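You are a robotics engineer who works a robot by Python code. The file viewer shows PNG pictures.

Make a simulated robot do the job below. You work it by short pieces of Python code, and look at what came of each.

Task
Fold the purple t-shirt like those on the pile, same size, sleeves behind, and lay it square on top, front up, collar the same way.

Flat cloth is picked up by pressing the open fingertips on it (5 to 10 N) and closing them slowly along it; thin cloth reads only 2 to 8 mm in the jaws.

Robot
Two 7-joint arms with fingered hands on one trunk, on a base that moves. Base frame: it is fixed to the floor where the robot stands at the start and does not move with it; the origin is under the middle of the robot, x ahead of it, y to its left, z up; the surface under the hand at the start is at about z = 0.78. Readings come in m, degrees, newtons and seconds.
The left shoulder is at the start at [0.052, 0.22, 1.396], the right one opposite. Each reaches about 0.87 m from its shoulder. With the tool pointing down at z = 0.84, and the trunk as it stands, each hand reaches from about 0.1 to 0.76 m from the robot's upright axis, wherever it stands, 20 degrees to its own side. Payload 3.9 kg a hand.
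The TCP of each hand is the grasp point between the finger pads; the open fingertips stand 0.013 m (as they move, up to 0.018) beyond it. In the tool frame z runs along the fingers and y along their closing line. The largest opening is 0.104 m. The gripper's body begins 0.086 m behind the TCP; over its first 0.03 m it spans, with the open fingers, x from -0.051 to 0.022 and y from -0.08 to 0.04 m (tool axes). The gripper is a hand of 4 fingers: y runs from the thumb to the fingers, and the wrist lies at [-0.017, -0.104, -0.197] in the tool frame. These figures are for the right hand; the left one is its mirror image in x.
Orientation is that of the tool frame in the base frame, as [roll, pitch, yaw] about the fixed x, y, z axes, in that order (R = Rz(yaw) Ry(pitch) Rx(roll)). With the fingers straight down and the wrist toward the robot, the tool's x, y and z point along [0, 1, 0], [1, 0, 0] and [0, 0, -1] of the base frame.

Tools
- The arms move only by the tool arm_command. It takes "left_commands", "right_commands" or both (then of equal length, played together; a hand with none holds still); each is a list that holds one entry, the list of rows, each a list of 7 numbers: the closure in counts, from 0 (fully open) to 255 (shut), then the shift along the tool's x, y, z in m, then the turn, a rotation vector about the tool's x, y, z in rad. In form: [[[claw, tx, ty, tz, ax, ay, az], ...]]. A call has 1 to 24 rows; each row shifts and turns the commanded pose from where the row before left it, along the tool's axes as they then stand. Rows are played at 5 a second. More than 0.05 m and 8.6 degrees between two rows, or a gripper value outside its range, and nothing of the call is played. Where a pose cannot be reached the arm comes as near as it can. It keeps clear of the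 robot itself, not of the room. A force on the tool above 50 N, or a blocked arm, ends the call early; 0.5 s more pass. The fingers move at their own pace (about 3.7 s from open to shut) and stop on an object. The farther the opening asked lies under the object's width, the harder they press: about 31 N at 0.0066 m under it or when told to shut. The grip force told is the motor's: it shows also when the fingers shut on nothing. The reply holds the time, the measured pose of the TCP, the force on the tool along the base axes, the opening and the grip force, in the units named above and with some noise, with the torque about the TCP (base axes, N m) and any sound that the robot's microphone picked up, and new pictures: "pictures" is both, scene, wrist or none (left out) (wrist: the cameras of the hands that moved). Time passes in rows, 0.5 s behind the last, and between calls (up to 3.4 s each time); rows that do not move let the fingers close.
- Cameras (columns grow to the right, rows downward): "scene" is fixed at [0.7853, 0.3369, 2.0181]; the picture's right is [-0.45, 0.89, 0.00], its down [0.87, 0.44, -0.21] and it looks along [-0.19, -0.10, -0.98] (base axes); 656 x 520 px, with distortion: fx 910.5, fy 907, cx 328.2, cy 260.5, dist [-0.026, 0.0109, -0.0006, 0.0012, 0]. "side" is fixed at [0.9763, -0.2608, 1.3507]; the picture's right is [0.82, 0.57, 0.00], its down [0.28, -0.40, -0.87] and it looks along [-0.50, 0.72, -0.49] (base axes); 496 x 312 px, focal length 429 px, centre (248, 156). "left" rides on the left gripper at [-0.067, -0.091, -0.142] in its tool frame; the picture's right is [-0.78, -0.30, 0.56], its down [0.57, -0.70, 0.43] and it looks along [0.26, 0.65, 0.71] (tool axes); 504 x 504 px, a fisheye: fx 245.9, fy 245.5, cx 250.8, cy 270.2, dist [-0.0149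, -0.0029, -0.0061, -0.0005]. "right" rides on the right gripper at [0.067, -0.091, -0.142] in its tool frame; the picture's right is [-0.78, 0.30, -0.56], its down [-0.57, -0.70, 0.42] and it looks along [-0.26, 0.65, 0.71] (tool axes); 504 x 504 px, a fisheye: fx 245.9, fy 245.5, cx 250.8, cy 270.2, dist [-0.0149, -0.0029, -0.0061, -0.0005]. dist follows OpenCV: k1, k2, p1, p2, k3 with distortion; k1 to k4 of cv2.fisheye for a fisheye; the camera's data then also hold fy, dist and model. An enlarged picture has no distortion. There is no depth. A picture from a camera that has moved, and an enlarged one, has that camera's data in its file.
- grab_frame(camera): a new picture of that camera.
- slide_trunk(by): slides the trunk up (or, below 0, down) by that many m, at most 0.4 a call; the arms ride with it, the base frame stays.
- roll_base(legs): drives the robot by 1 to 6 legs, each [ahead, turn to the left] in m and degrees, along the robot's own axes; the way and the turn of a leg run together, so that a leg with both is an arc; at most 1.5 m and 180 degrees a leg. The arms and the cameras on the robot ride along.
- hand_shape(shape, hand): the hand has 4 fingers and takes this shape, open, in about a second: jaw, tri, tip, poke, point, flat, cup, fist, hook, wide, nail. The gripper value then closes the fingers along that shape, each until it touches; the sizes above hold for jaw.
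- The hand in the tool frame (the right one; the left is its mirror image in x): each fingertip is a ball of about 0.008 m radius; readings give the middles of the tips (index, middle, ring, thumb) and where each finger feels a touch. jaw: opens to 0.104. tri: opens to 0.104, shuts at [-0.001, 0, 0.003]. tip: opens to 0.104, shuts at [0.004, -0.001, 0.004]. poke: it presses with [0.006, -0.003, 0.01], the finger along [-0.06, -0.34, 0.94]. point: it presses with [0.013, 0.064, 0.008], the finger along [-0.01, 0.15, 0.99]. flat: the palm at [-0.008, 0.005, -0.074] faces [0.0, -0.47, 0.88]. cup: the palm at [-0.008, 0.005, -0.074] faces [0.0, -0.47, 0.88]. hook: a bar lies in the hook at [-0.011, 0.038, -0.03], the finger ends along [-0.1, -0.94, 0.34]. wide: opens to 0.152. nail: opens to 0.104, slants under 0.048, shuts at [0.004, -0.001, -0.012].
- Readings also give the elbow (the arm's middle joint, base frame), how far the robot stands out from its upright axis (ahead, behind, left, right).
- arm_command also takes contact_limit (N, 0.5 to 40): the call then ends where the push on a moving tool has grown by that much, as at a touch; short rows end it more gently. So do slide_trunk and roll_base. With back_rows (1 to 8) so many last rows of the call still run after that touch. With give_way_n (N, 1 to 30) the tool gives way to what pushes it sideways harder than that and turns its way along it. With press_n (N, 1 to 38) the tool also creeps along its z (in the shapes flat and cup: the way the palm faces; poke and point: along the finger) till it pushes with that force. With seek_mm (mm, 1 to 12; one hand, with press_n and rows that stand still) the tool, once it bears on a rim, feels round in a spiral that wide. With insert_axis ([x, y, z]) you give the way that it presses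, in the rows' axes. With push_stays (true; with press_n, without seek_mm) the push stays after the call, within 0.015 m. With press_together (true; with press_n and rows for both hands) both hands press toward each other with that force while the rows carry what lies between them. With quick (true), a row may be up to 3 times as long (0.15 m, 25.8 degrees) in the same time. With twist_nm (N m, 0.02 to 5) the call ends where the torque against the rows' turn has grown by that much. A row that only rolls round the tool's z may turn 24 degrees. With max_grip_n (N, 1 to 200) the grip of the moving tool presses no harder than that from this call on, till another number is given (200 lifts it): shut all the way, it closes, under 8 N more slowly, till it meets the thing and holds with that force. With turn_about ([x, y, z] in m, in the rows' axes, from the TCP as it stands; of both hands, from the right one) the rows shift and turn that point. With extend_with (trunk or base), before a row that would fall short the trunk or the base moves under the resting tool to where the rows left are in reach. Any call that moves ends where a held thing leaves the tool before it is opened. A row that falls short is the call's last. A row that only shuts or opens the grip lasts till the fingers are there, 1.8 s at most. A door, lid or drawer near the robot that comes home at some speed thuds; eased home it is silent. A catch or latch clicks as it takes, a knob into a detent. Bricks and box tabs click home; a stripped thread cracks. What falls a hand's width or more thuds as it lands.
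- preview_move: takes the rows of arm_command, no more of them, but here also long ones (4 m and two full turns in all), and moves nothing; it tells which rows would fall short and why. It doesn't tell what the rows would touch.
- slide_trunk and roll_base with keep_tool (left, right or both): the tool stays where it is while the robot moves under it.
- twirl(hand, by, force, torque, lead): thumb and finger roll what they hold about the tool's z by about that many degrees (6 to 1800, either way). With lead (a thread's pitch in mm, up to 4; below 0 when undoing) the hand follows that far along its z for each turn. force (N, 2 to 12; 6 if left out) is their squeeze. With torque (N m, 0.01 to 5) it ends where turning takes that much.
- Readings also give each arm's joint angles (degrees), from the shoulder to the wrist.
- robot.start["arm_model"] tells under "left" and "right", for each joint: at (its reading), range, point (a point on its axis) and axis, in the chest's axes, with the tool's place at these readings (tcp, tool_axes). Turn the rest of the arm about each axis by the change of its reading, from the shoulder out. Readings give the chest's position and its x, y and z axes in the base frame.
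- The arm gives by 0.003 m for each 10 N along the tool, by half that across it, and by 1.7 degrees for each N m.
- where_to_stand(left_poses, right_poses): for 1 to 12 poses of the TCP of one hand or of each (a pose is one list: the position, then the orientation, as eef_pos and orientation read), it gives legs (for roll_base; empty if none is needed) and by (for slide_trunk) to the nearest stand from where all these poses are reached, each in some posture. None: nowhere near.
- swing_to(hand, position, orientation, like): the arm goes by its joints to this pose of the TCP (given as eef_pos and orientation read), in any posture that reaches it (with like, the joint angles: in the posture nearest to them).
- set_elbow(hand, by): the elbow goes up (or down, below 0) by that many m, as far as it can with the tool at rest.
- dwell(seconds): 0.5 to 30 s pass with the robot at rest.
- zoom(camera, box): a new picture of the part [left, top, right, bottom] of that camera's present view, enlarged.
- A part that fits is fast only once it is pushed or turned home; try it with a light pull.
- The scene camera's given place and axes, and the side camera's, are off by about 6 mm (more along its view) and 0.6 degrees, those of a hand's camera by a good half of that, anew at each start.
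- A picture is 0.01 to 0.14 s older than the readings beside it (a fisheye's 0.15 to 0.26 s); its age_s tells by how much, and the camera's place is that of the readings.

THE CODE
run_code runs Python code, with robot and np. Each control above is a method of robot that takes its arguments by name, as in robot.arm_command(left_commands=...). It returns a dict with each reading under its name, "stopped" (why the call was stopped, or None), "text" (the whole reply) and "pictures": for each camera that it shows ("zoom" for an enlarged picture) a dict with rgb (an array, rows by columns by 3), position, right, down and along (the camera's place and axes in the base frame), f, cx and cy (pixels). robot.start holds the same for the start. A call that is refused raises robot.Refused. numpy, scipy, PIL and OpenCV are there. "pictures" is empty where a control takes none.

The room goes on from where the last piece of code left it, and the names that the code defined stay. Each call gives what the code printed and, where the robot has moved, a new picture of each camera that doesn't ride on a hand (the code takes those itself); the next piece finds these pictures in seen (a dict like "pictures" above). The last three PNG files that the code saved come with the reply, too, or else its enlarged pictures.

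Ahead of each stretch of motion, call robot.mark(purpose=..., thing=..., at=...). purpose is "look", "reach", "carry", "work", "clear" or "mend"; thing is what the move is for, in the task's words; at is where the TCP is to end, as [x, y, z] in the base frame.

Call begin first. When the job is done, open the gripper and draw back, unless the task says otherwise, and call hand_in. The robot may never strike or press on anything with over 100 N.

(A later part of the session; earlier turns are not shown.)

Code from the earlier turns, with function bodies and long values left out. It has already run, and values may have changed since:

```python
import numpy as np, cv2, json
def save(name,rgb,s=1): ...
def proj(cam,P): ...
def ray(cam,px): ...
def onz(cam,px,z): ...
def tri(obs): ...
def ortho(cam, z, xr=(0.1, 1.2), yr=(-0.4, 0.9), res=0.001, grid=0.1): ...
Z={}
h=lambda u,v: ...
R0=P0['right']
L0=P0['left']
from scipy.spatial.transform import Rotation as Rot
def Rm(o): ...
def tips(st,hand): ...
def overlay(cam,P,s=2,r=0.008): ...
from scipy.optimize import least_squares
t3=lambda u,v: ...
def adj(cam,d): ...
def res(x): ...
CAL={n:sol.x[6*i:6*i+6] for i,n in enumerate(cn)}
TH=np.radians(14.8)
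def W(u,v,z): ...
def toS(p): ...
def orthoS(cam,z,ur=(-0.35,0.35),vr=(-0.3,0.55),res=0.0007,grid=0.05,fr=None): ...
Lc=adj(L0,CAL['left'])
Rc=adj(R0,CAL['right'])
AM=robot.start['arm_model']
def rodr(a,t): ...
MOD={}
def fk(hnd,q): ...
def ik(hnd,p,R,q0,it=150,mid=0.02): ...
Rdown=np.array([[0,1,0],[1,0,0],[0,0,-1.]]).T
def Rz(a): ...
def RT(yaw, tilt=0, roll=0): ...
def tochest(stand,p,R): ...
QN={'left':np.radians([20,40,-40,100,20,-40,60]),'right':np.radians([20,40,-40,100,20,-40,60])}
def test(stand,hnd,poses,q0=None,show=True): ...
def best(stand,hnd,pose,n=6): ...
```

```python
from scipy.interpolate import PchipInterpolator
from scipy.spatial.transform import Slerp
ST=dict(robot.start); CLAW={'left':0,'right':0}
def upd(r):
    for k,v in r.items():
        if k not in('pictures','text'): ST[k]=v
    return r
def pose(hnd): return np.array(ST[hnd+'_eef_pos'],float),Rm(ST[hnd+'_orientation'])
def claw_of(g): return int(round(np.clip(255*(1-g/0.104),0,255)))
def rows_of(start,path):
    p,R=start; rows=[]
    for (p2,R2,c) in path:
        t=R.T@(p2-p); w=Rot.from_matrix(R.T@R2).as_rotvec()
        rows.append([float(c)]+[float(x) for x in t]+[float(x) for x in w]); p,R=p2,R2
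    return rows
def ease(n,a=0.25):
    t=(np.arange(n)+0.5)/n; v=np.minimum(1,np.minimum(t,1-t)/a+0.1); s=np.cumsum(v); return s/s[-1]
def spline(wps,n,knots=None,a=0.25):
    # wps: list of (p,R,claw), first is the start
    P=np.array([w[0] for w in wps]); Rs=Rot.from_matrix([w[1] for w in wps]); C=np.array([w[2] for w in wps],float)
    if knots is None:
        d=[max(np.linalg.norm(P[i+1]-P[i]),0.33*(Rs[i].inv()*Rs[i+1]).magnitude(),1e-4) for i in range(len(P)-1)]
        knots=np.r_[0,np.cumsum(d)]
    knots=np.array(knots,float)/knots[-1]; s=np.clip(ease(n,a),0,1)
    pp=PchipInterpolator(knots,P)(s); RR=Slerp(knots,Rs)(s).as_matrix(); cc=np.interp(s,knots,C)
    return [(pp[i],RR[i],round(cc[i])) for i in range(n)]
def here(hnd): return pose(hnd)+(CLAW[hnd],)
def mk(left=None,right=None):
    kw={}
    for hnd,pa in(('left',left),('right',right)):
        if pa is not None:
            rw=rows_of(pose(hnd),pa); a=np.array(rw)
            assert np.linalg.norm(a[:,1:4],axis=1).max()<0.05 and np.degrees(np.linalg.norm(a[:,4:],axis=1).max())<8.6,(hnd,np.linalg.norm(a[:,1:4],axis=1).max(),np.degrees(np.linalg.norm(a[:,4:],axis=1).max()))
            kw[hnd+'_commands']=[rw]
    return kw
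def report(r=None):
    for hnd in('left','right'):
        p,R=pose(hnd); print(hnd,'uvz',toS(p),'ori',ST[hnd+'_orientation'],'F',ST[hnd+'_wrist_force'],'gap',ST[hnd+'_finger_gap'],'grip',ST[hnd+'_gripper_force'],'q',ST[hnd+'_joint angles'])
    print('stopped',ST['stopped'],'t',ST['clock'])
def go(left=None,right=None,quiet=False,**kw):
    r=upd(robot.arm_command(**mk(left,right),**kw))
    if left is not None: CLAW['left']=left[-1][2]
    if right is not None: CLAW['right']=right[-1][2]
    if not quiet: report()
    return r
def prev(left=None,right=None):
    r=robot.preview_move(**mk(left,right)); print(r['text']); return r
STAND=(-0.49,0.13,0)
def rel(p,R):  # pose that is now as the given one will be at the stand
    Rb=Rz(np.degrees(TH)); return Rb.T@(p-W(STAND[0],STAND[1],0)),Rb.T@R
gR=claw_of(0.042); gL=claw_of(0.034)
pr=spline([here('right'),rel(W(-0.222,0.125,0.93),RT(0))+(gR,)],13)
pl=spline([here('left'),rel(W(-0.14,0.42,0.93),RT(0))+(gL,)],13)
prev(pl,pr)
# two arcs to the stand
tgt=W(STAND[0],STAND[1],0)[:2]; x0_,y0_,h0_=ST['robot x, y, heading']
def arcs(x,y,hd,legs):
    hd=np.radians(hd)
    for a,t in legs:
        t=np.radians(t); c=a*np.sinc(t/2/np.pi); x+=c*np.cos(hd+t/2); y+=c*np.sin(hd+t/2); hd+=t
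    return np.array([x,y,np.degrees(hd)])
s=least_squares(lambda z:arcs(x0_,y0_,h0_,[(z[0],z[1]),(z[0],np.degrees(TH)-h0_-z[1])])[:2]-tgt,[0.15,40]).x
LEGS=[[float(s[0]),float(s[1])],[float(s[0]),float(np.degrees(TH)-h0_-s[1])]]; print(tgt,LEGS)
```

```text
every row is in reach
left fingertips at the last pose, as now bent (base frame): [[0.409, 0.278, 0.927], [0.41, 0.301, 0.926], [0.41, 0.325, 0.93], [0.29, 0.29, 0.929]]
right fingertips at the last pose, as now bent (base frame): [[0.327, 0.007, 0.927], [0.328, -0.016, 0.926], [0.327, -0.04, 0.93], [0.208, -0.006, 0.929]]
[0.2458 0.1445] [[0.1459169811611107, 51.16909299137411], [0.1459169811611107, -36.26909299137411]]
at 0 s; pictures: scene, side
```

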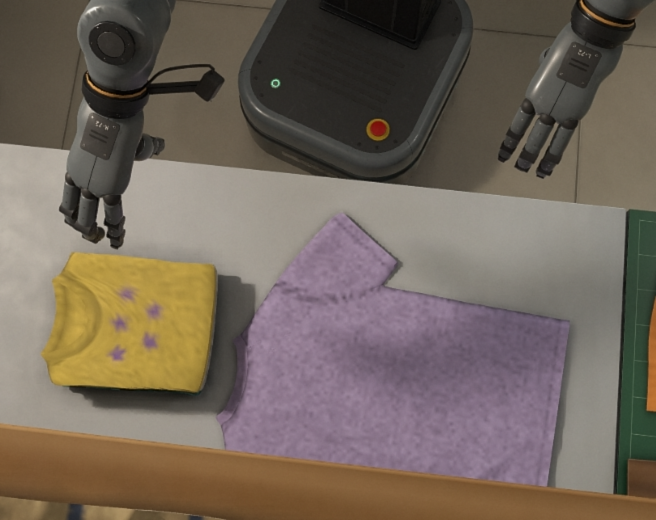

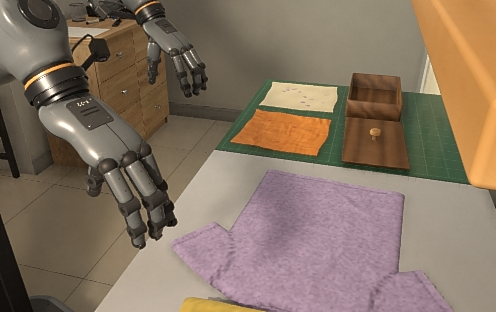

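```python
robot.mark(purpose='reach',thing='purple t-shirt, near sleeve and hem corner',at=[float(x) for x in W(-0.222,0.125,0.93)])
r=go(pl,pr)
r=upd(robot.roll_base(legs=LEGS)); print(r['text']); report()
def grab(c):
    cam=robot.grab_frame(camera=c)['pictures'][c]; return cam
def zoom(c,box):
    cam=robot.zoom(camera=c,box=box)['pictures']['zoom']
    return adj(cam,CAL[c]) if c in('scene','side') else cam
HL=grab('left');HR=grab('right')
save('a_left.png',HL['rgb'],2);save('a_right.png',HR['rgb'],2)
```

```text
left uvz [-0.3514  0.2443  0.9304] ori [179.6, 0.1, 89.8] F [0.1, 0.2, 0.1] gap 0.034 grip 0.1 q [-35.9, 50.4, -21.8, 128.5, -2.7, -43.5, 48.6]
right uvz [-0.5074 -0.0207  0.9299] ori [-180.0, 0.2, 89.8] F [0.1, 0.1, -0.1] gap 0.0376 grip 0.0 q [62.5, 27.6, -126.7, 128.0, 5.1, -94.5, 139.8]
stopped None t 3.1
clock: 8.2
left_eef_pos: [0.4913, 0.5244, 0.9301]
left_orientation: [179.9, 0.1, 106.7]
left_wrist_force: [-0.3, 0.1, -0.2]
left_moment: [-0.01, -0.06, -0.01]
left_finger_gap: 0.0328
left_gripper_force: 0.1
left_shape: jaw
left_fingertips: [[-0.0093, 0.0232, 0.0044], [0.0111, 0.024, 0.0041], [0.0327, 0.0259, 0.0], [-0.0003, -0.0262, 0.0032]]
left_joint angles: [-35.8, 50.5, -21.9, 128.6, -2.4, -43.8, 48.5]
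left_elbow: [0.0552, 0.537, 1.2259]
right_eef_pos: [0.4983, 0.2175, 0.9303]
right_orientation: [179.8, 0.0, 106.7]
right_wrist_force: [0.0, 0.5, 0.0]
right_moment: [-0.06, -0.01, -0.03]
right_finger_gap: 0.042
right_gripper_force: 0.0
right_shape: jaw
right_fingertips: [[0.0089, 0.0295, 0.0044], [-0.0105, 0.0291, 0.0045], [-0.0314, 0.0289, 0.0008], [0.001, -0.0303, 0.0037]]
right_joint angles: [62.3, 27.7, -126.7, 128.0, 4.7, -94.5, 139.8]
right_elbow: [0.6472, -0.0372, 1.2619]
trunk travel left (down, up): [-0.838, 0.102]
robot x, y, heading: [0.2413, 0.1457, 17.0]
stands out: [0.42, 0.24, 0.51, 0.36]
chest position: [0.2402, 0.1451, 1.3856]
chest axes: [[0.9569, 0.2903, 0.0002], [-0.2903, 0.9569, -0.0001], [-0.0002, 0.0001, 1.0]]
left uvz [-0.1556  0.4346  0.9301] ori [179.9, 0.1, 106.7] F [-0.3, 0.1, -0.2] gap 0.0328 grip 0.1 q [-35.8, 50.5, -21.9, 128.6, -2.4, -43.8, 48.5]
right uvz [-0.2273  0.1361  0.9303] ori [179.8, 0.0, 106.7] F [0.0, 0.5, 0.0] gap 0.042 grip 0.0 q [62.3, 27.7, -126.7, 128.0, 4.7, -94.5, 139.8]
stopped None t 8.2
at 8 s; pictures: scene, side, a_left.png, a_right.png
```

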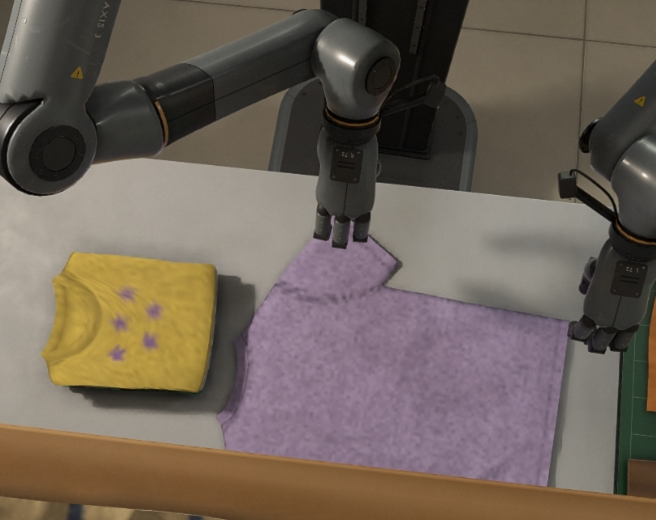

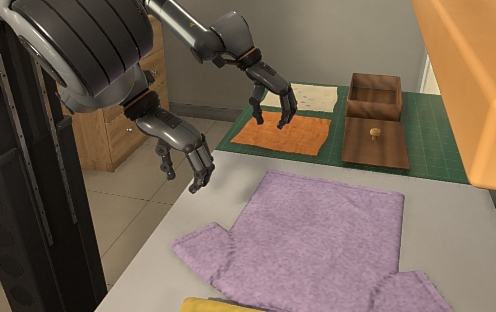

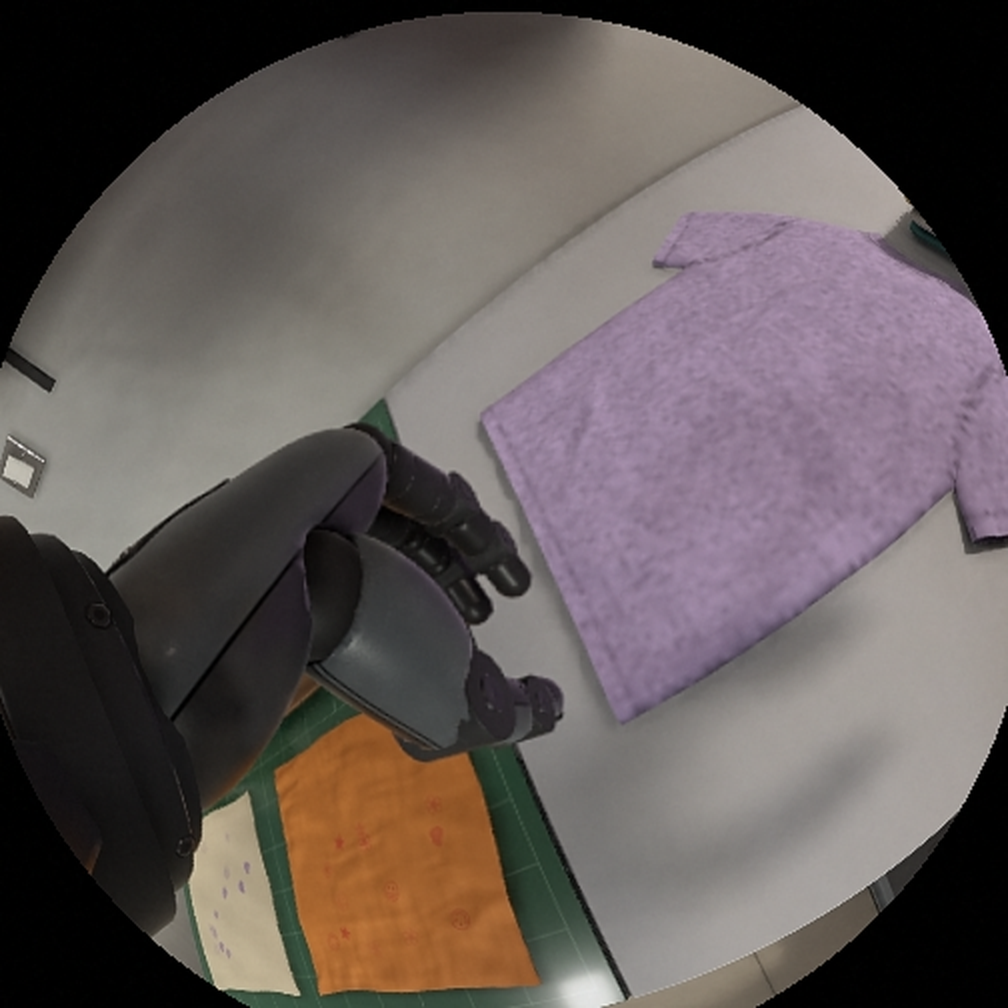

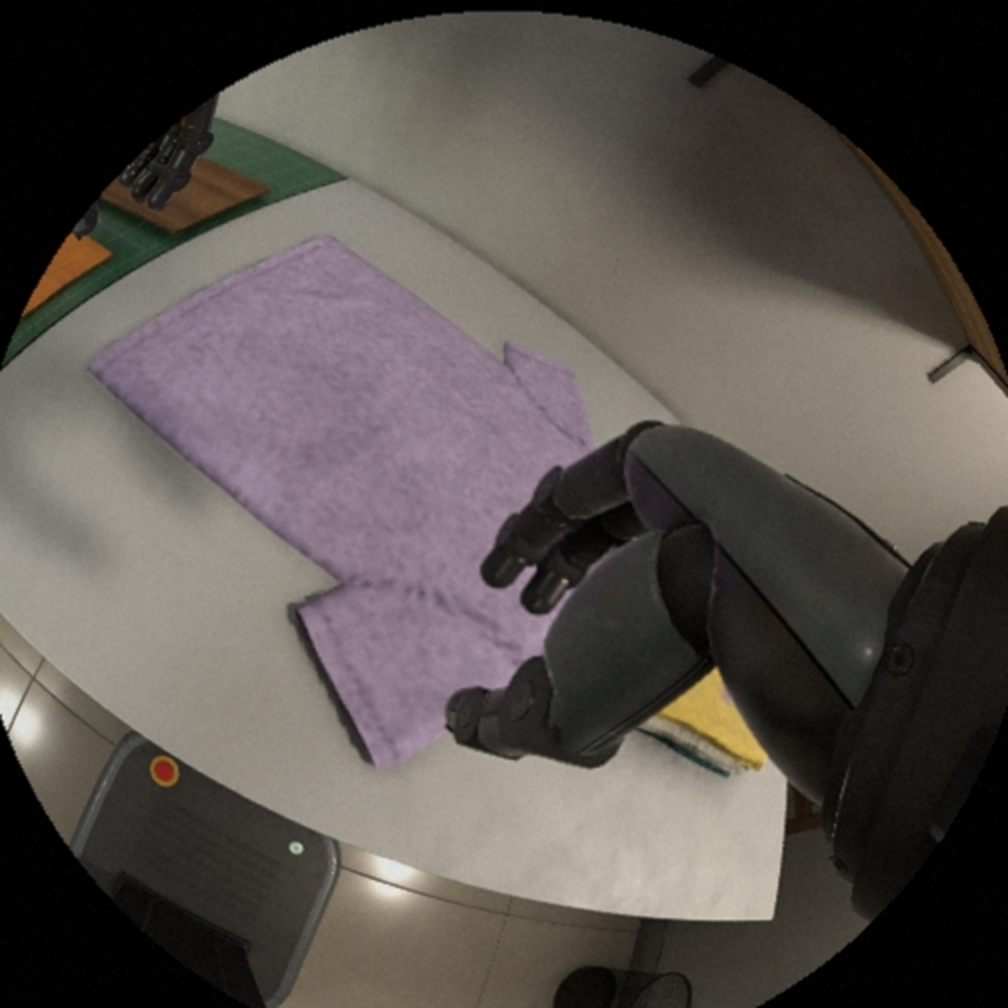

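```python
print('L hem near',toS(onz(HL,h(622,723),0.779)),'far hem',toS(onz(HL,h(482,416),0.781)),'pit',toS(onz(HL,h(953,490),0.779)))
print('R sleeve tip',toS(onz(HR,h(378,766),0.781)),'low',toS(onz(HR,h(297,606),0.785)),'pit',toS(onz(HR,h(341,582),0.779)),'hem',toS(onz(HR,h(89,369),0.779)))
for nm,o in {'hem near':[(HL,h(622,723)),(HR,h(89,369))],'hem far':[(HL,h(482,416)),(HR,h(328,237))],'pit':[(HL,h(953,490)),(HR,h(341,582))],'fsl low':[(HL,h(654,262)),(HR,h(507,342))],'fsl top':[(HL,h(690,213)),(HR,h(573,372))]}.items():
    p,e=tri(o); print(nm,toS(p),e)
Z['c1']=zoom('left',[230,200,400,380]); save('z1.png',Z['c1']['rgb'],2)
Z['c2']=zoom('right',[120,270,280,400]); save('z2.png',Z['c2']['rgb'],2)
```

```text
L hem near [[-0.1631  0.4497  0.779 ]] far hem [[0.1789 0.4526 0.781 ]] pit [[-0.1642  0.183   0.779 ]]
R sleeve tip [[-0.2603  0.1116  0.781 ]] low [[-0.2025  0.2046  0.785 ]] pit [[-0.1672  0.1899  0.779 ]] hem [[-0.1674  0.4502  0.779 ]]
hem near [-0.1647  0.4508  0.7777] [0.0020474427815580926, 0.0020474427815583463]
hem far [0.1658 0.4516 0.7835] [0.005490625262493853, 0.005490625262493785]
pit [-0.1686  0.1893  0.7867] [0.0024417088493683837, 0.0024417088493681855]
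fsl low [0.2067 0.202  0.7894] [0.0048934206513420895, 0.0048934206513420635]
fsl top [0.2496 0.1138 0.7947] [0.004624056927128888, 0.00462405692712883]
at 8 s; pictures: z1.png, z2.png
```

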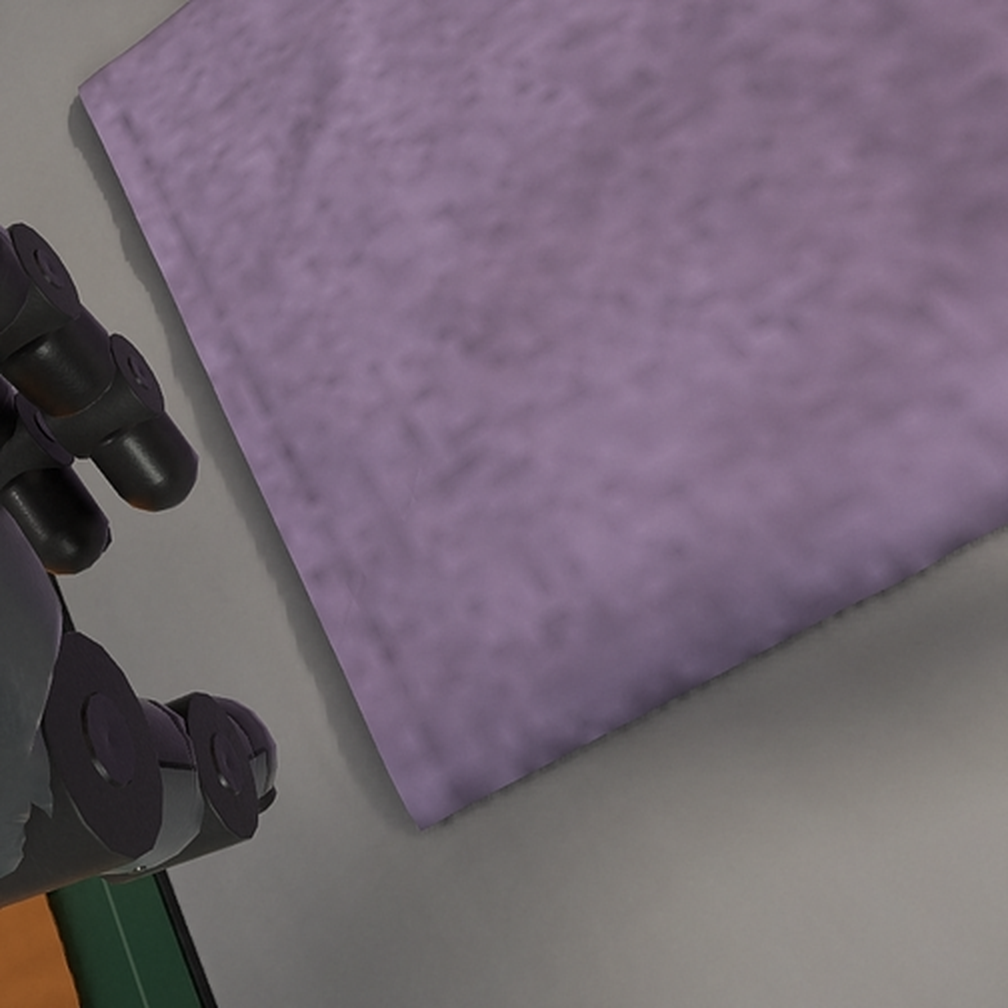

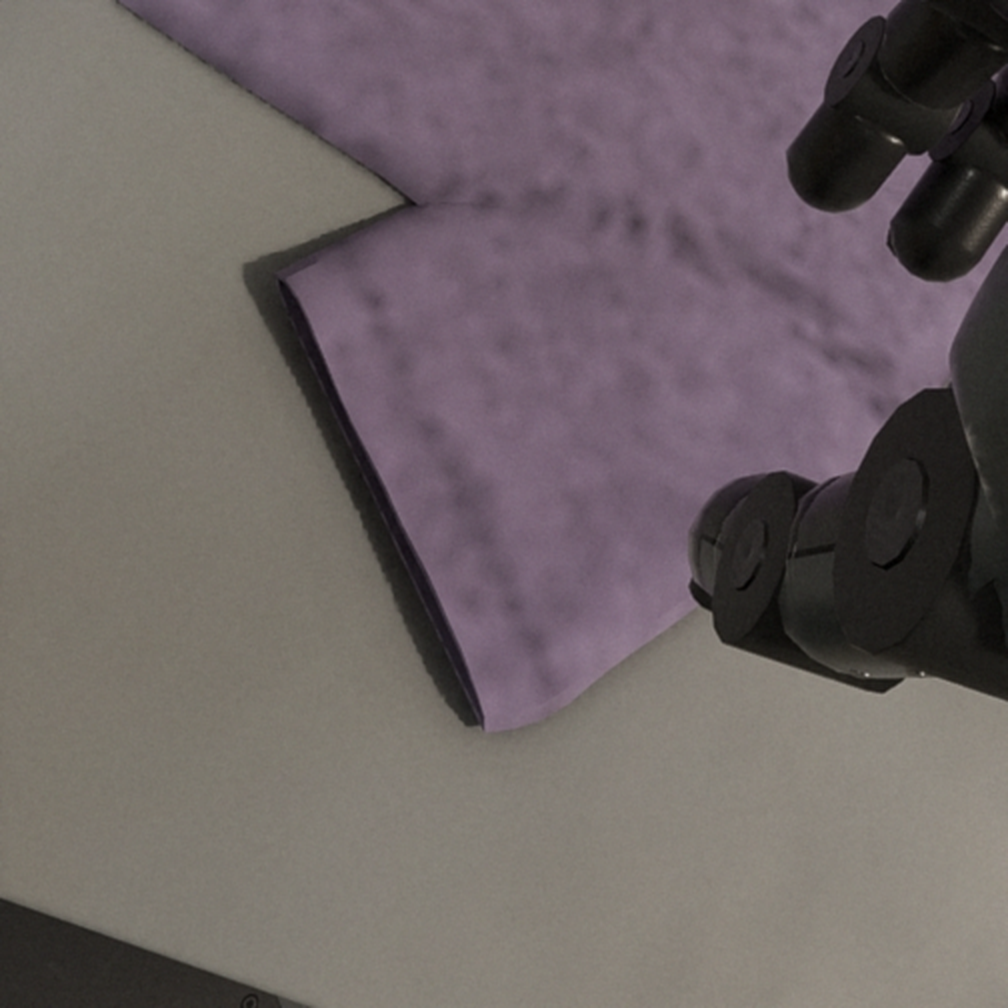

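```python
A_R=W(-0.219,0.121,0.801); A_L=W(-0.143,0.421,0.801)
robot.mark(purpose='reach',thing='purple t-shirt, near sleeve and hem corner',at=[float(x) for x in W(-0.219,0.121,0.79)])
pr=spline([here('right'),(A_R,RT(0),gR)],8); pl=spline([here('left'),(A_L,RT(0),gL)],8)
r=go(pl,pr)
still=lambda c,n:[[[c,0,0,0,0,0,0]]*n]
r=upd(robot.arm_command(left_commands=still(gL,6),right_commands=still(gR,6),press_n=7)); print(r['text']); report()
Z['c1']=zoom('left',[200,230,360,390]); save('z1.png',Z['c1']['rgb'],2)
Z['c2']=zoom('right',[150,240,310,400]); save('z2.png',Z['c2']['rgb'],2)
```

```text
left uvz [-0.1432  0.4207  0.8006] ori [-179.8, 0.0, 104.7] F [-0.1, 0.0, -0.1] gap 0.0328 grip 0.1 q [-25.8, 36.2, -29.7, 101.3, -11.2, -30.2, 46.8]
right uvz [-0.219   0.1218  0.8008] ori [-179.9, -0.2, 104.8] F [-0.2, 0.1, 0.1] gap 0.042 grip 0.0 q [44.3, 25.9, -125.1, 101.9, -7.0, -80.7, 137.4]
stopped None t 10.3
clock: 12.0
left_eef_pos: [0.508, 0.5143, 0.7965]
left_orientation: [179.6, 0.0, 104.7]
left_wrist_force: [-2.1, 0.1, 8.0]
left_mean force: [-1.02, 0.4, 5.31]
left_moment: [0.02, -0.19, 0.02]
left_finger_gap: 0.0321
left_gripper_force: 0.1
left_shape: jaw
left_fingertips: [[-0.0093, 0.0232, 0.0044], [0.011, 0.0252, 0.0035], [0.0327, 0.0259, 0.0], [-0.0003, -0.0262, 0.0032]]
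left_joint angles: [-25.5, 35.2, -29.4, 99.9, -12.1, -29.0, 46.8]
left_elbow: [0.098, 0.491, 1.1579]
right_eef_pos: [0.5102, 0.2052, 0.7928]
right_orientation: [179.9, -0.2, 104.7]
right_wrist_force: [0.7, -0.7, 7.9]
right_mean force: [0.35, -0.06, 3.5]
right_moment: [-0.06, 0.03, -0.03]
right_finger_gap: 0.0424
right_gripper_force: 0.0
right_shape: jaw
right_fingertips: [[0.0089, 0.0295, 0.0044], [-0.0105, 0.0291, 0.0045], [-0.0314, 0.0289, 0.0008], [0.001, -0.0303, 0.0037]]
right_joint angles: [43.5, 25.4, -125.1, 99.8, -7.5, -79.7, 137.7]
right_elbow: [0.588, -0.0669, 1.1839]
left joints allow a turn about the tool's z of: [330.0, -60.0]
right joints allow a turn about the tool's z of: [110.0, -80.0]
trunk travel left (down, up): [-0.838, 0.102]
robot x, y, heading: [0.2413, 0.1457, 17.0]
stands out: [0.42, 0.24, 0.45, 0.38]
chest position: [0.2394, 0.1442, 1.3851]
chest axes: [[0.9569, 0.2904, 0.0012], [-0.2904, 0.9569, 0.0004], [-0.001, -0.0007, 1.0]]
left uvz [-0.1421  0.4205  0.7965] ori [179.6, 0.0, 104.7] F [-2.1, 0.1, 8.0] gap 0.0321 grip 0.1 q [-25.5, 35.2, -29.4, 99.9, -12.1, -29.0, 46.8]
right uvz [-0.2189  0.1211  0.7928] ori [179.9, -0.2, 104.7] F [0.7, -0.7, 7.9] gap 0.0424 grip 0.0 q [43.5, 25.4, -125.1, 99.8, -7.5, -79.7, 137.7]
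stopped None t 12.0
at 12 s; pictures: scene, side, z1.png, z2.png
```

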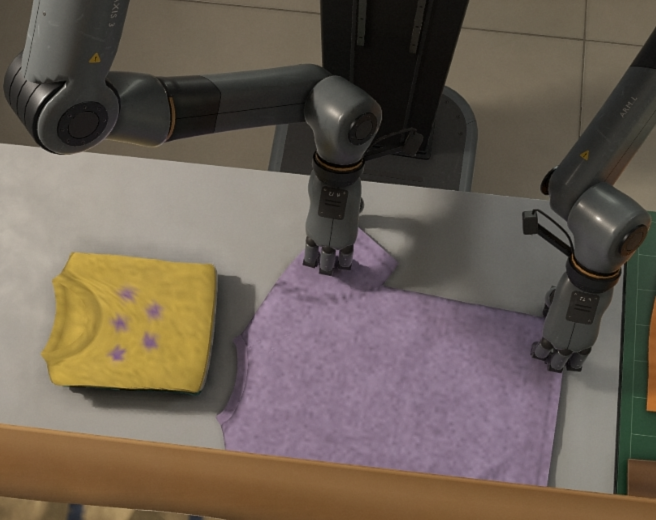

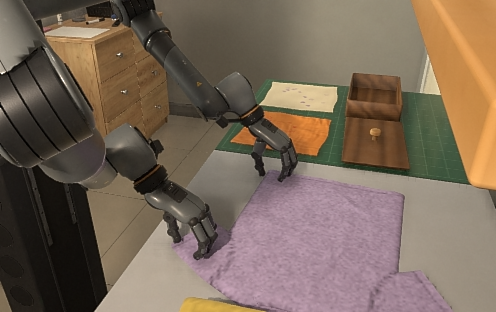

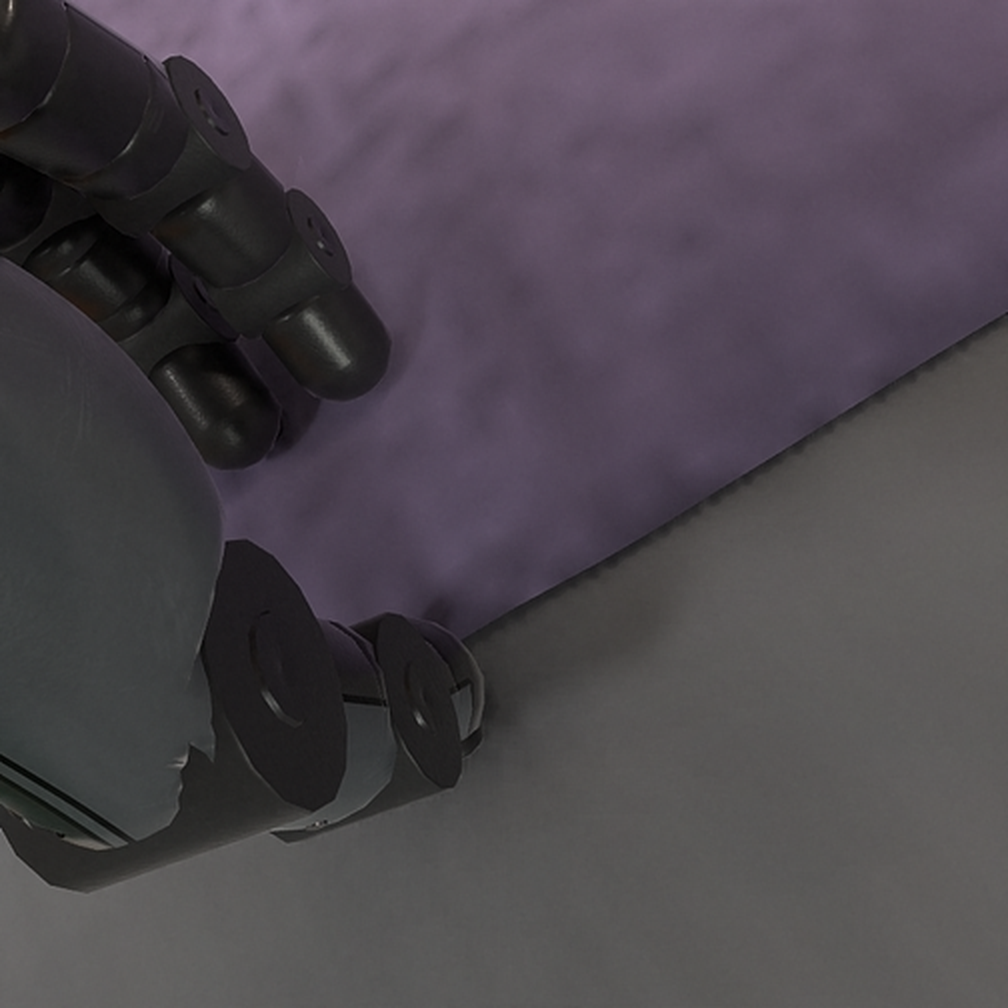

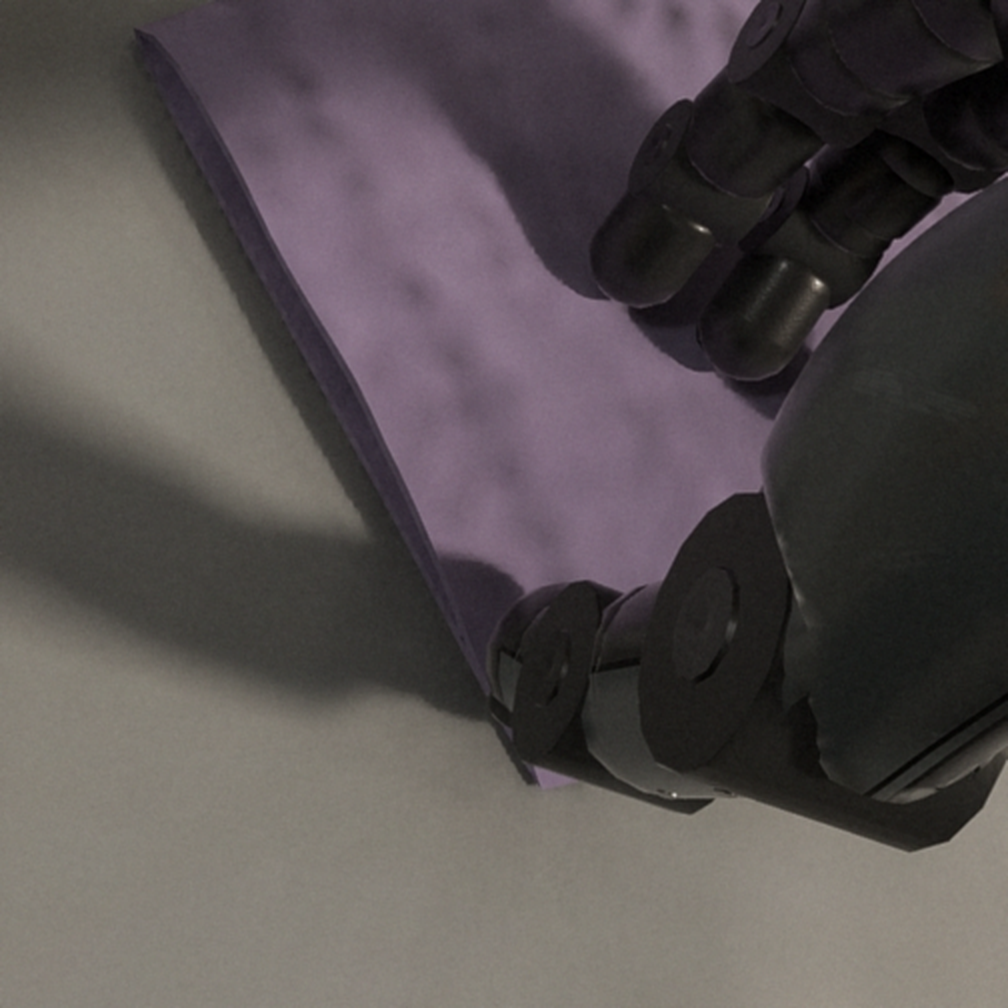

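```python
def closing(c0,n,shift,pre=[],post=3):
    cs=np.linspace(c0,255,n+1)[1:]
    return pre+[[float(round(c)),0,shift/n,0,0,0,0] for c in cs]+[[255,0,0,0,0,0,0]]*post
rl=closing(gL,9,0.011,pre=[[gL,0,0,0,-np.radians(3),0,0]]*2+[[gL,0,0,0,0,0,0]])
rr=closing(gR,9,0.016,pre=[[gR,0,0,0,0,0,0]]*3)
r=upd(robot.arm_command(left_commands=[rl],right_commands=[rr],press_n=7)); CLAW.update(left=255,right=255); print(r['text']); report()
Z['c1']=zoom('left',[200,230,360,390]); save('z1.png',Z['c1']['rgb'],2)
Z['c2']=zoom('right',[150,240,310,400]); save('z2.png',Z['c2']['rgb'],2)
Z['c3']=zoom('side',[150,140,320,280]); save('z3.png',Z['c3']['rgb'],2)
```

```text
clock: 15.6
left_eef_pos: [0.5178, 0.5164, 0.7948]
left_orientation: [173.7, 0.0, 104.6]
left_wrist_force: [-1.6, -0.9, 7.5]
left_mean force: [-2.06, -0.84, 7.5]
left_moment: [0.06, -0.1, 0.0]
left_finger_gap: 0.0059
left_gripper_force: 30.6
left_shape: jaw
left_fingertips: [[-0.0063, 0.0076, 0.0023], [0.0113, 0.0121, 0.0035], [0.0298, 0.005, -0.0001], [0.0001, 0.0021, -0.0019]]
left_joint angles: [-27.6, 28.9, -25.1, 95.9, -20.5, -21.1, 47.4]
left_elbow: [0.0938, 0.4611, 1.1471]
right_eef_pos: [0.524, 0.2099, 0.7921]
right_orientation: [179.9, -0.3, 104.8]
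right_wrist_force: [-1.7, 0.0, 7.5]
right_mean force: [-1.91, -0.1, 7.07]
right_moment: [0.01, -0.08, -0.02]
right_finger_gap: 0.0065
right_gripper_force: 31.1
right_shape: jaw
right_fingertips: [[0.0077, 0.0111, 0.0034], [-0.0109, 0.0097, 0.0035], [-0.0298, 0.0066, 0.0009], [-0.0002, -0.0012, -0.0004]]
right_joint angles: [44.1, 25.9, -124.0, 98.9, -6.9, -77.8, 136.7]
right_elbow: [0.5909, -0.0671, 1.1871]
left joints allow a turn about the tool's z of: [320.0, -30.0]
right joints allow a turn about the tool's z of: [110.0, -80.0]
trunk travel left (down, up): [-0.838, 0.102]
robot x, y, heading: [0.2413, 0.1457, 17.0]
stands out: [0.42, 0.24, 0.42, 0.38]
chest position: [0.239, 0.144, 1.385]
chest axes: [[0.9569, 0.2903, 0.0014], [-0.2903, 0.9569, 0.0004], [-0.0013, -0.0008, 1.0]]
left uvz [-0.132   0.4201  0.7948] ori [173.7, 0.0, 104.6] F [-1.6, -0.9, 7.5] gap 0.0059 grip 30.6 q [-27.6, 28.9, -25.1, 95.9, -20.5, -21.1, 47.4]
right uvz [-0.2043  0.1221  0.7921] ori [179.9, -0.3, 104.8] F [-1.7, 0.0, 7.5] gap 0.0065 grip 31.1 q [44.1, 25.9, -124.0, 98.9, -6.9, -77.8, 136.7]
stopped None t 15.6
at 16 s; pictures: scene, side, z1.png, z2.png, z3.png
```

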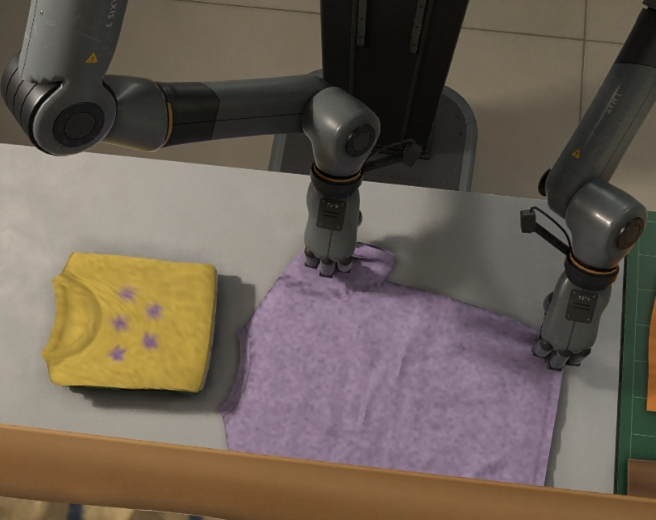

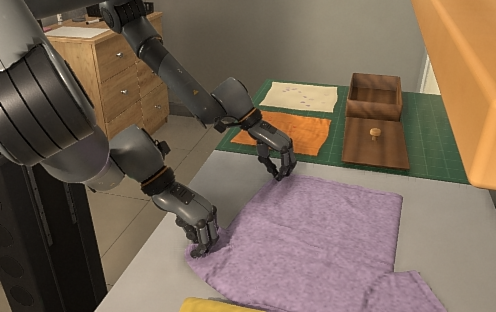

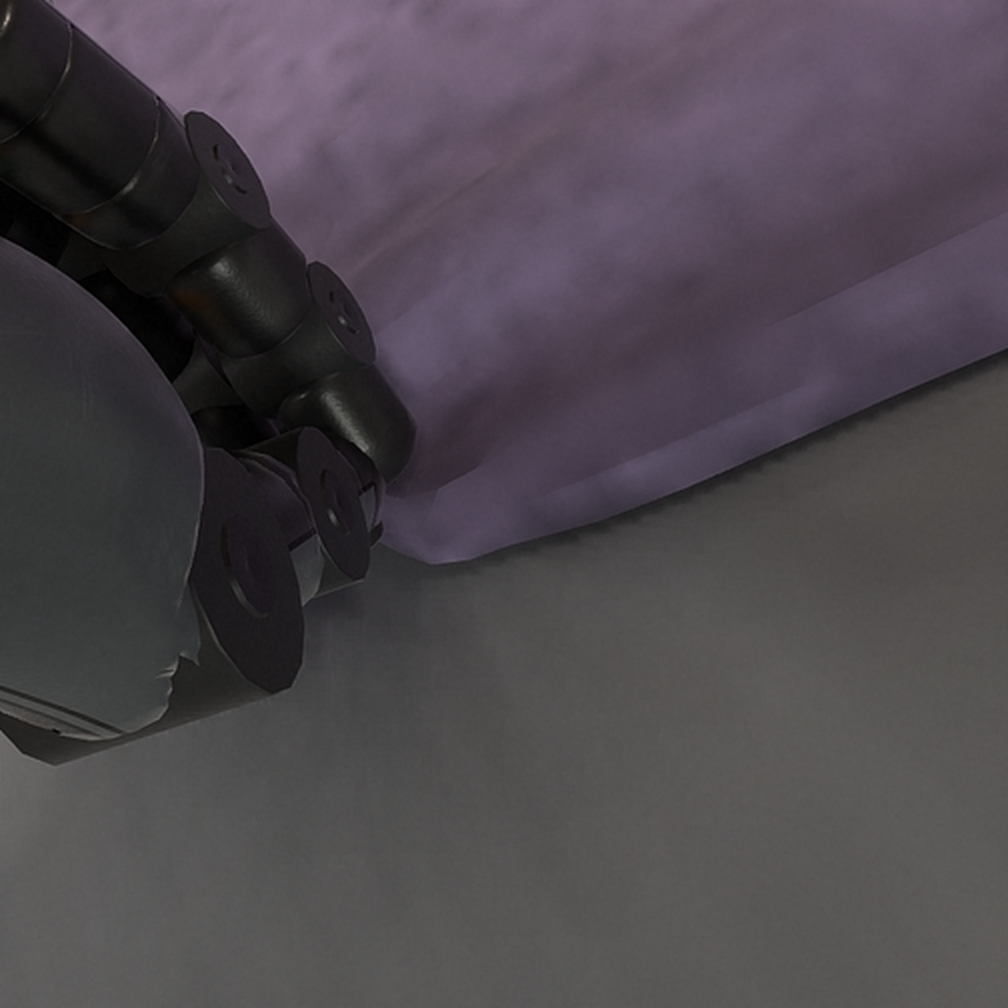

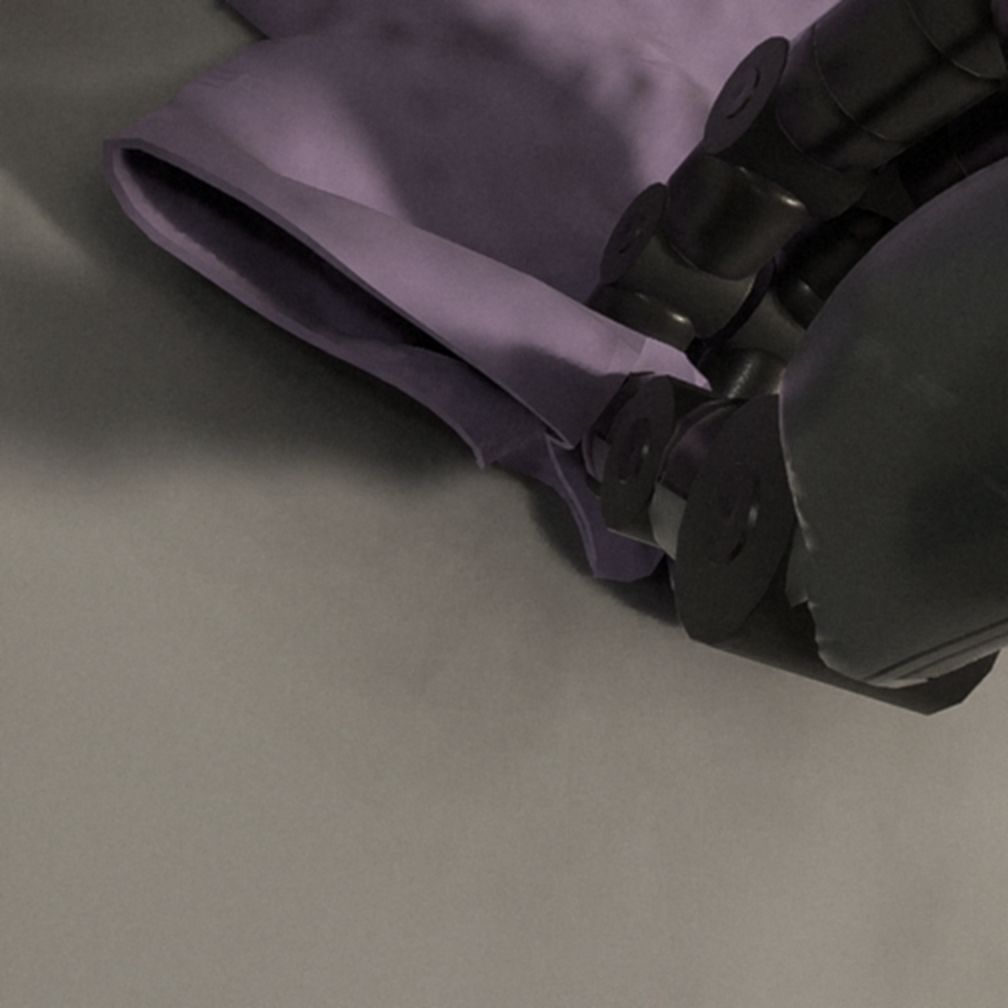

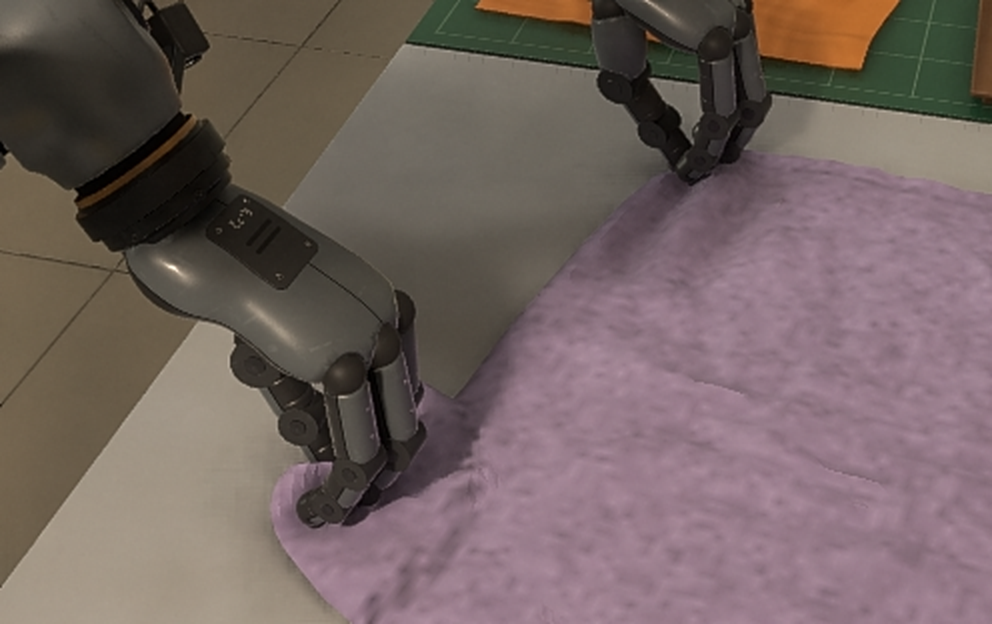

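```python
report()
S=zoom('scene',[200,190,620,500]); save('o1.png',orthoS(S,0.781,ur=(-0.3,0.12),vr=(-0.05,0.52),res=0.0005))
Z['c3']=zoom('side',[240,150,320,200]); save('z3.png',Z['c3']['rgb'],2)
Z['c4']=zoom('scene',[510,300,610,390]); save('z4.png',Z['c4']['rgb'],1.5)
```

```text
left uvz [-0.132   0.4201  0.7948] ori [173.7, 0.0, 104.6] F [-1.6, -0.9, 7.5] gap 0.0059 grip 30.6 q [-27.6, 28.9, -25.1, 95.9, -20.5, -21.1, 47.4]
right uvz [-0.2043  0.1221  0.7921] ori [179.9, -0.3, 104.8] F [-1.7, 0.0, 7.5] gap 0.0065 grip 31.1 q [44.1, 25.9, -124.0, 98.9, -6.9, -77.8, 136.7]
stopped None t 15.6
at 16 s; pictures: o1.png, z3.png, z4.png
```

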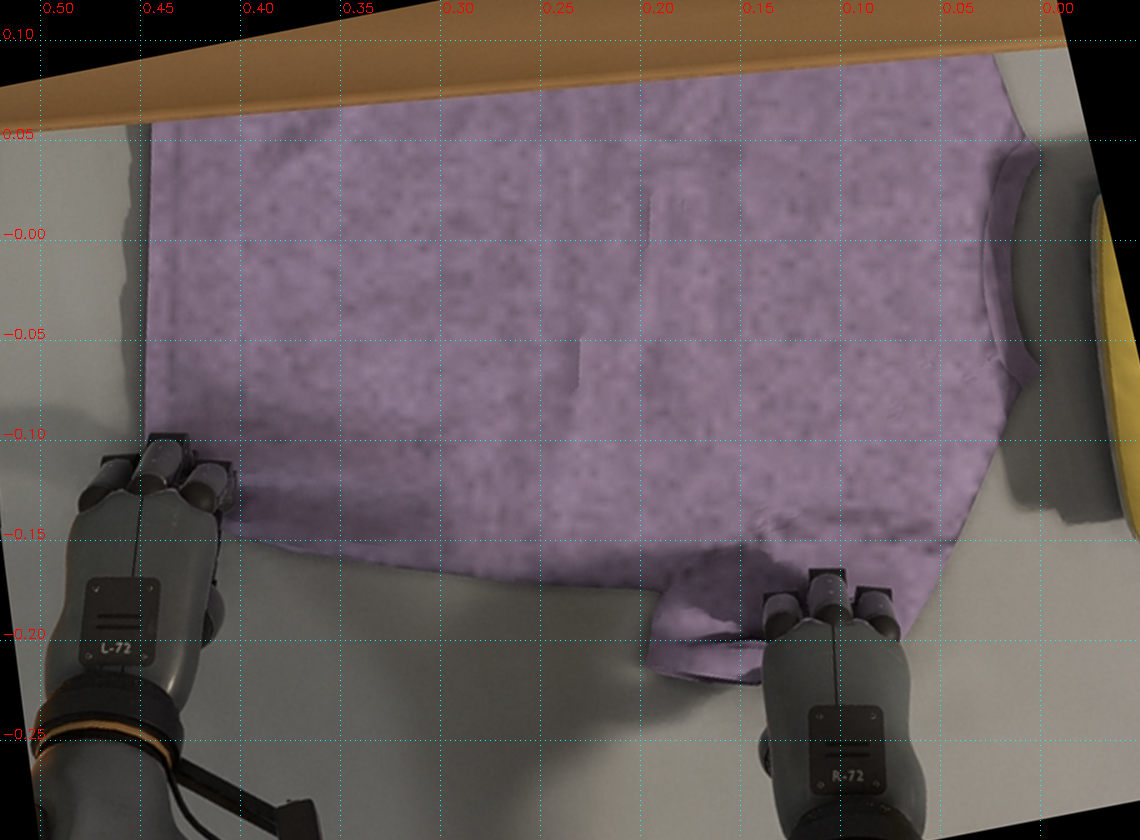

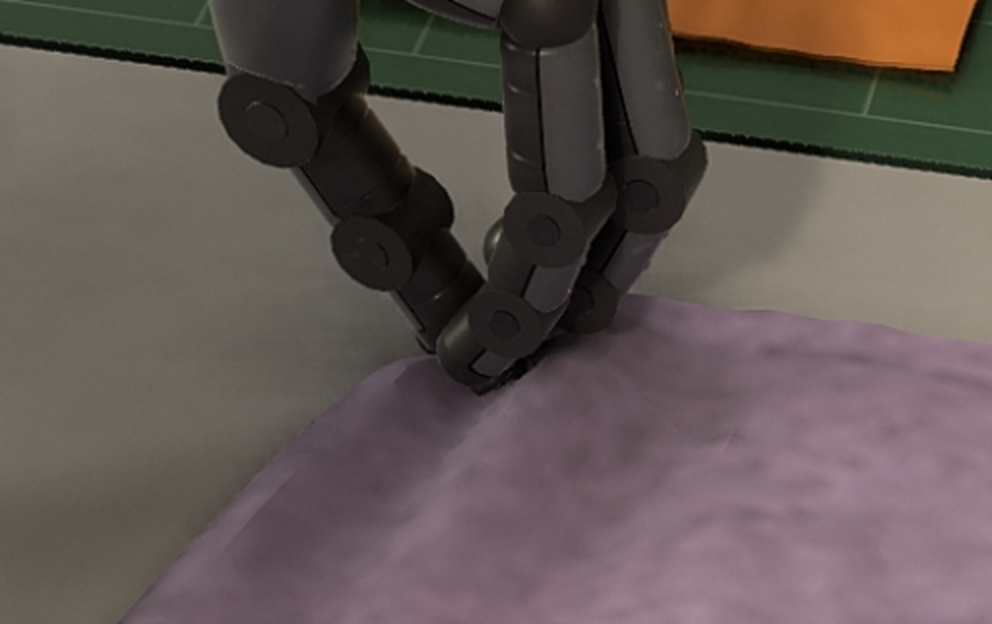

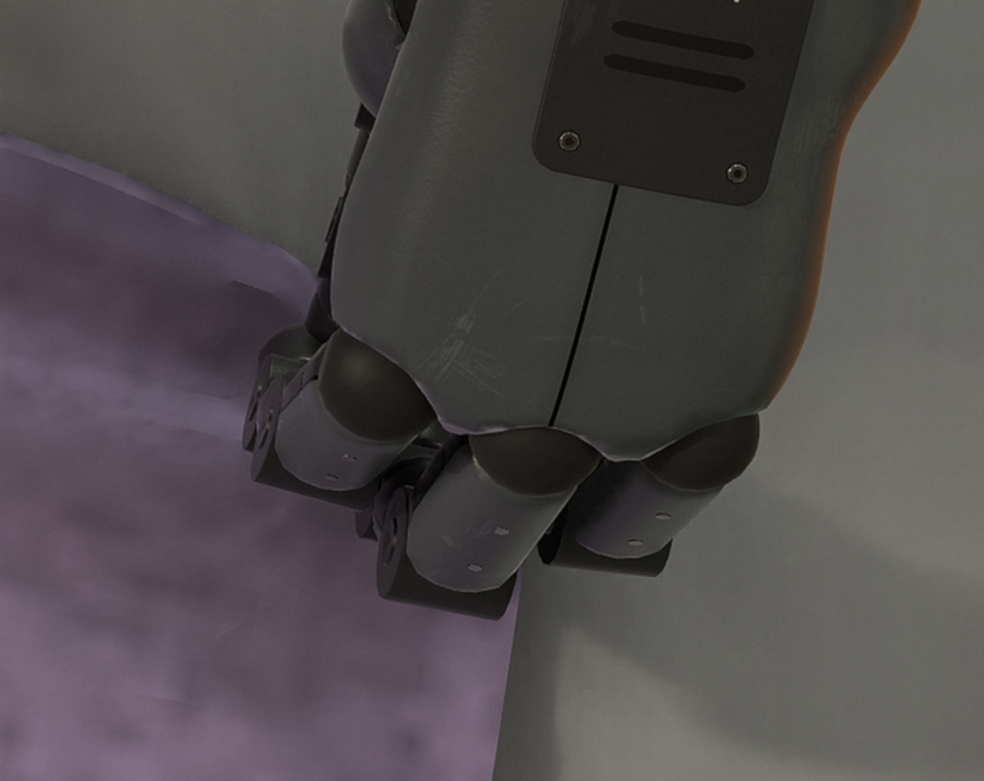

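```python
robot.mark(purpose='work',thing='purple t-shirt, fold the near side over',at=[float(x) for x in W(0.0,0.122,0.81)])
pr=spline([here('right'),(W(-0.198,0.122,0.83),RT(0),255)],5); pl=spline([here('left'),(W(-0.130,0.420,0.82),RT(0,3),255)],5)
r=go(pl,pr); print(r['text'])
Z['c1']=zoom('left',[200,230,360,390]); save('z1.png',Z['c1']['rgb'],1.5)
Z['c2']=zoom('right',[150,240,310,400]); save('z2.png',Z['c2']['rgb'],1.5)
Z['c3']=zoom('side',[150,140,320,280]); save('z3.png',Z['c3']['rgb'],2)
```

```text
left uvz [-0.1292  0.4204  0.8175] ori [177.1, -0.2, 105.0] F [-0.4, -0.3, -0.2] gap 0.0034 grip 30.5 q [-26.4, 35.1, -27.9, 102.9, -13.5, -29.6, 47.0]
right uvz [-0.1956  0.1205  0.8273] ori [180.0, 0.3, 104.7] F [0.0, 0.4, -0.3] gap 0.0053 grip 31.6 q [47.1, 29.2, -122.4, 106.6, -5.0, -81.3, 134.1]
stopped None t 17.1
clock: 17.1
left_eef_pos: [0.5205, 0.5175, 0.8175]
left_orientation: [177.1, -0.2, 105.0]
left_wrist_force: [-0.4, -0.3, -0.2]
left_moment: [0.0, -0.07, -0.01]
left_finger_gap: 0.0034
left_gripper_force: 30.5
left_shape: jaw
left_fingertips: [[-0.0076, 0.0076, 0.0028], [0.0111, 0.0119, 0.0036], [0.0306, 0.0044, 0.0006], [0.0001, 0.0021, -0.0019]]
left_joint angles: [-26.4, 35.1, -27.9, 102.9, -13.5, -29.6, 47.0]
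left_elbow: [0.094, 0.489, 1.1592]
right_eef_pos: [0.5329, 0.2106, 0.8273]
right_orientation: [180.0, 0.3, 104.7]
right_wrist_force: [0.0, 0.4, -0.3]
right_moment: [-0.01, -0.02, -0.01]
right_finger_gap: 0.0053
right_gripper_force: 31.6
right_shape: jaw
right_fingertips: [[0.008, 0.0115, 0.0045], [-0.0109, 0.0097, 0.0035], [-0.0296, 0.0057, 0.0006], [-0.0001, 0.0004, -0.0018]]
right_joint angles: [47.1, 29.2, -122.4, 106.6, -5.0, -81.3, 134.1]
right_elbow: [0.606, -0.0752, 1.2042]
left joints allow a turn about the tool's z of: [330.0, -60.0]
right joints allow a turn about the tool's z of: [80.0, -350.0]
trunk travel left (down, up): [-0.838, 0.102]
robot x, y, heading: [0.2413, 0.1457, 17.0]
stands out: [0.42, 0.24, 0.45, 0.39]
chest position: [0.2406, 0.1449, 1.3849]
chest axes: [[0.9569, 0.2903, 0.0], [-0.2903, 0.9569, 0.0001], [0.0, -0.0001, 1.0]]
at 17 s; pictures: scene, side, z1.png, z2.png, z3.png
```

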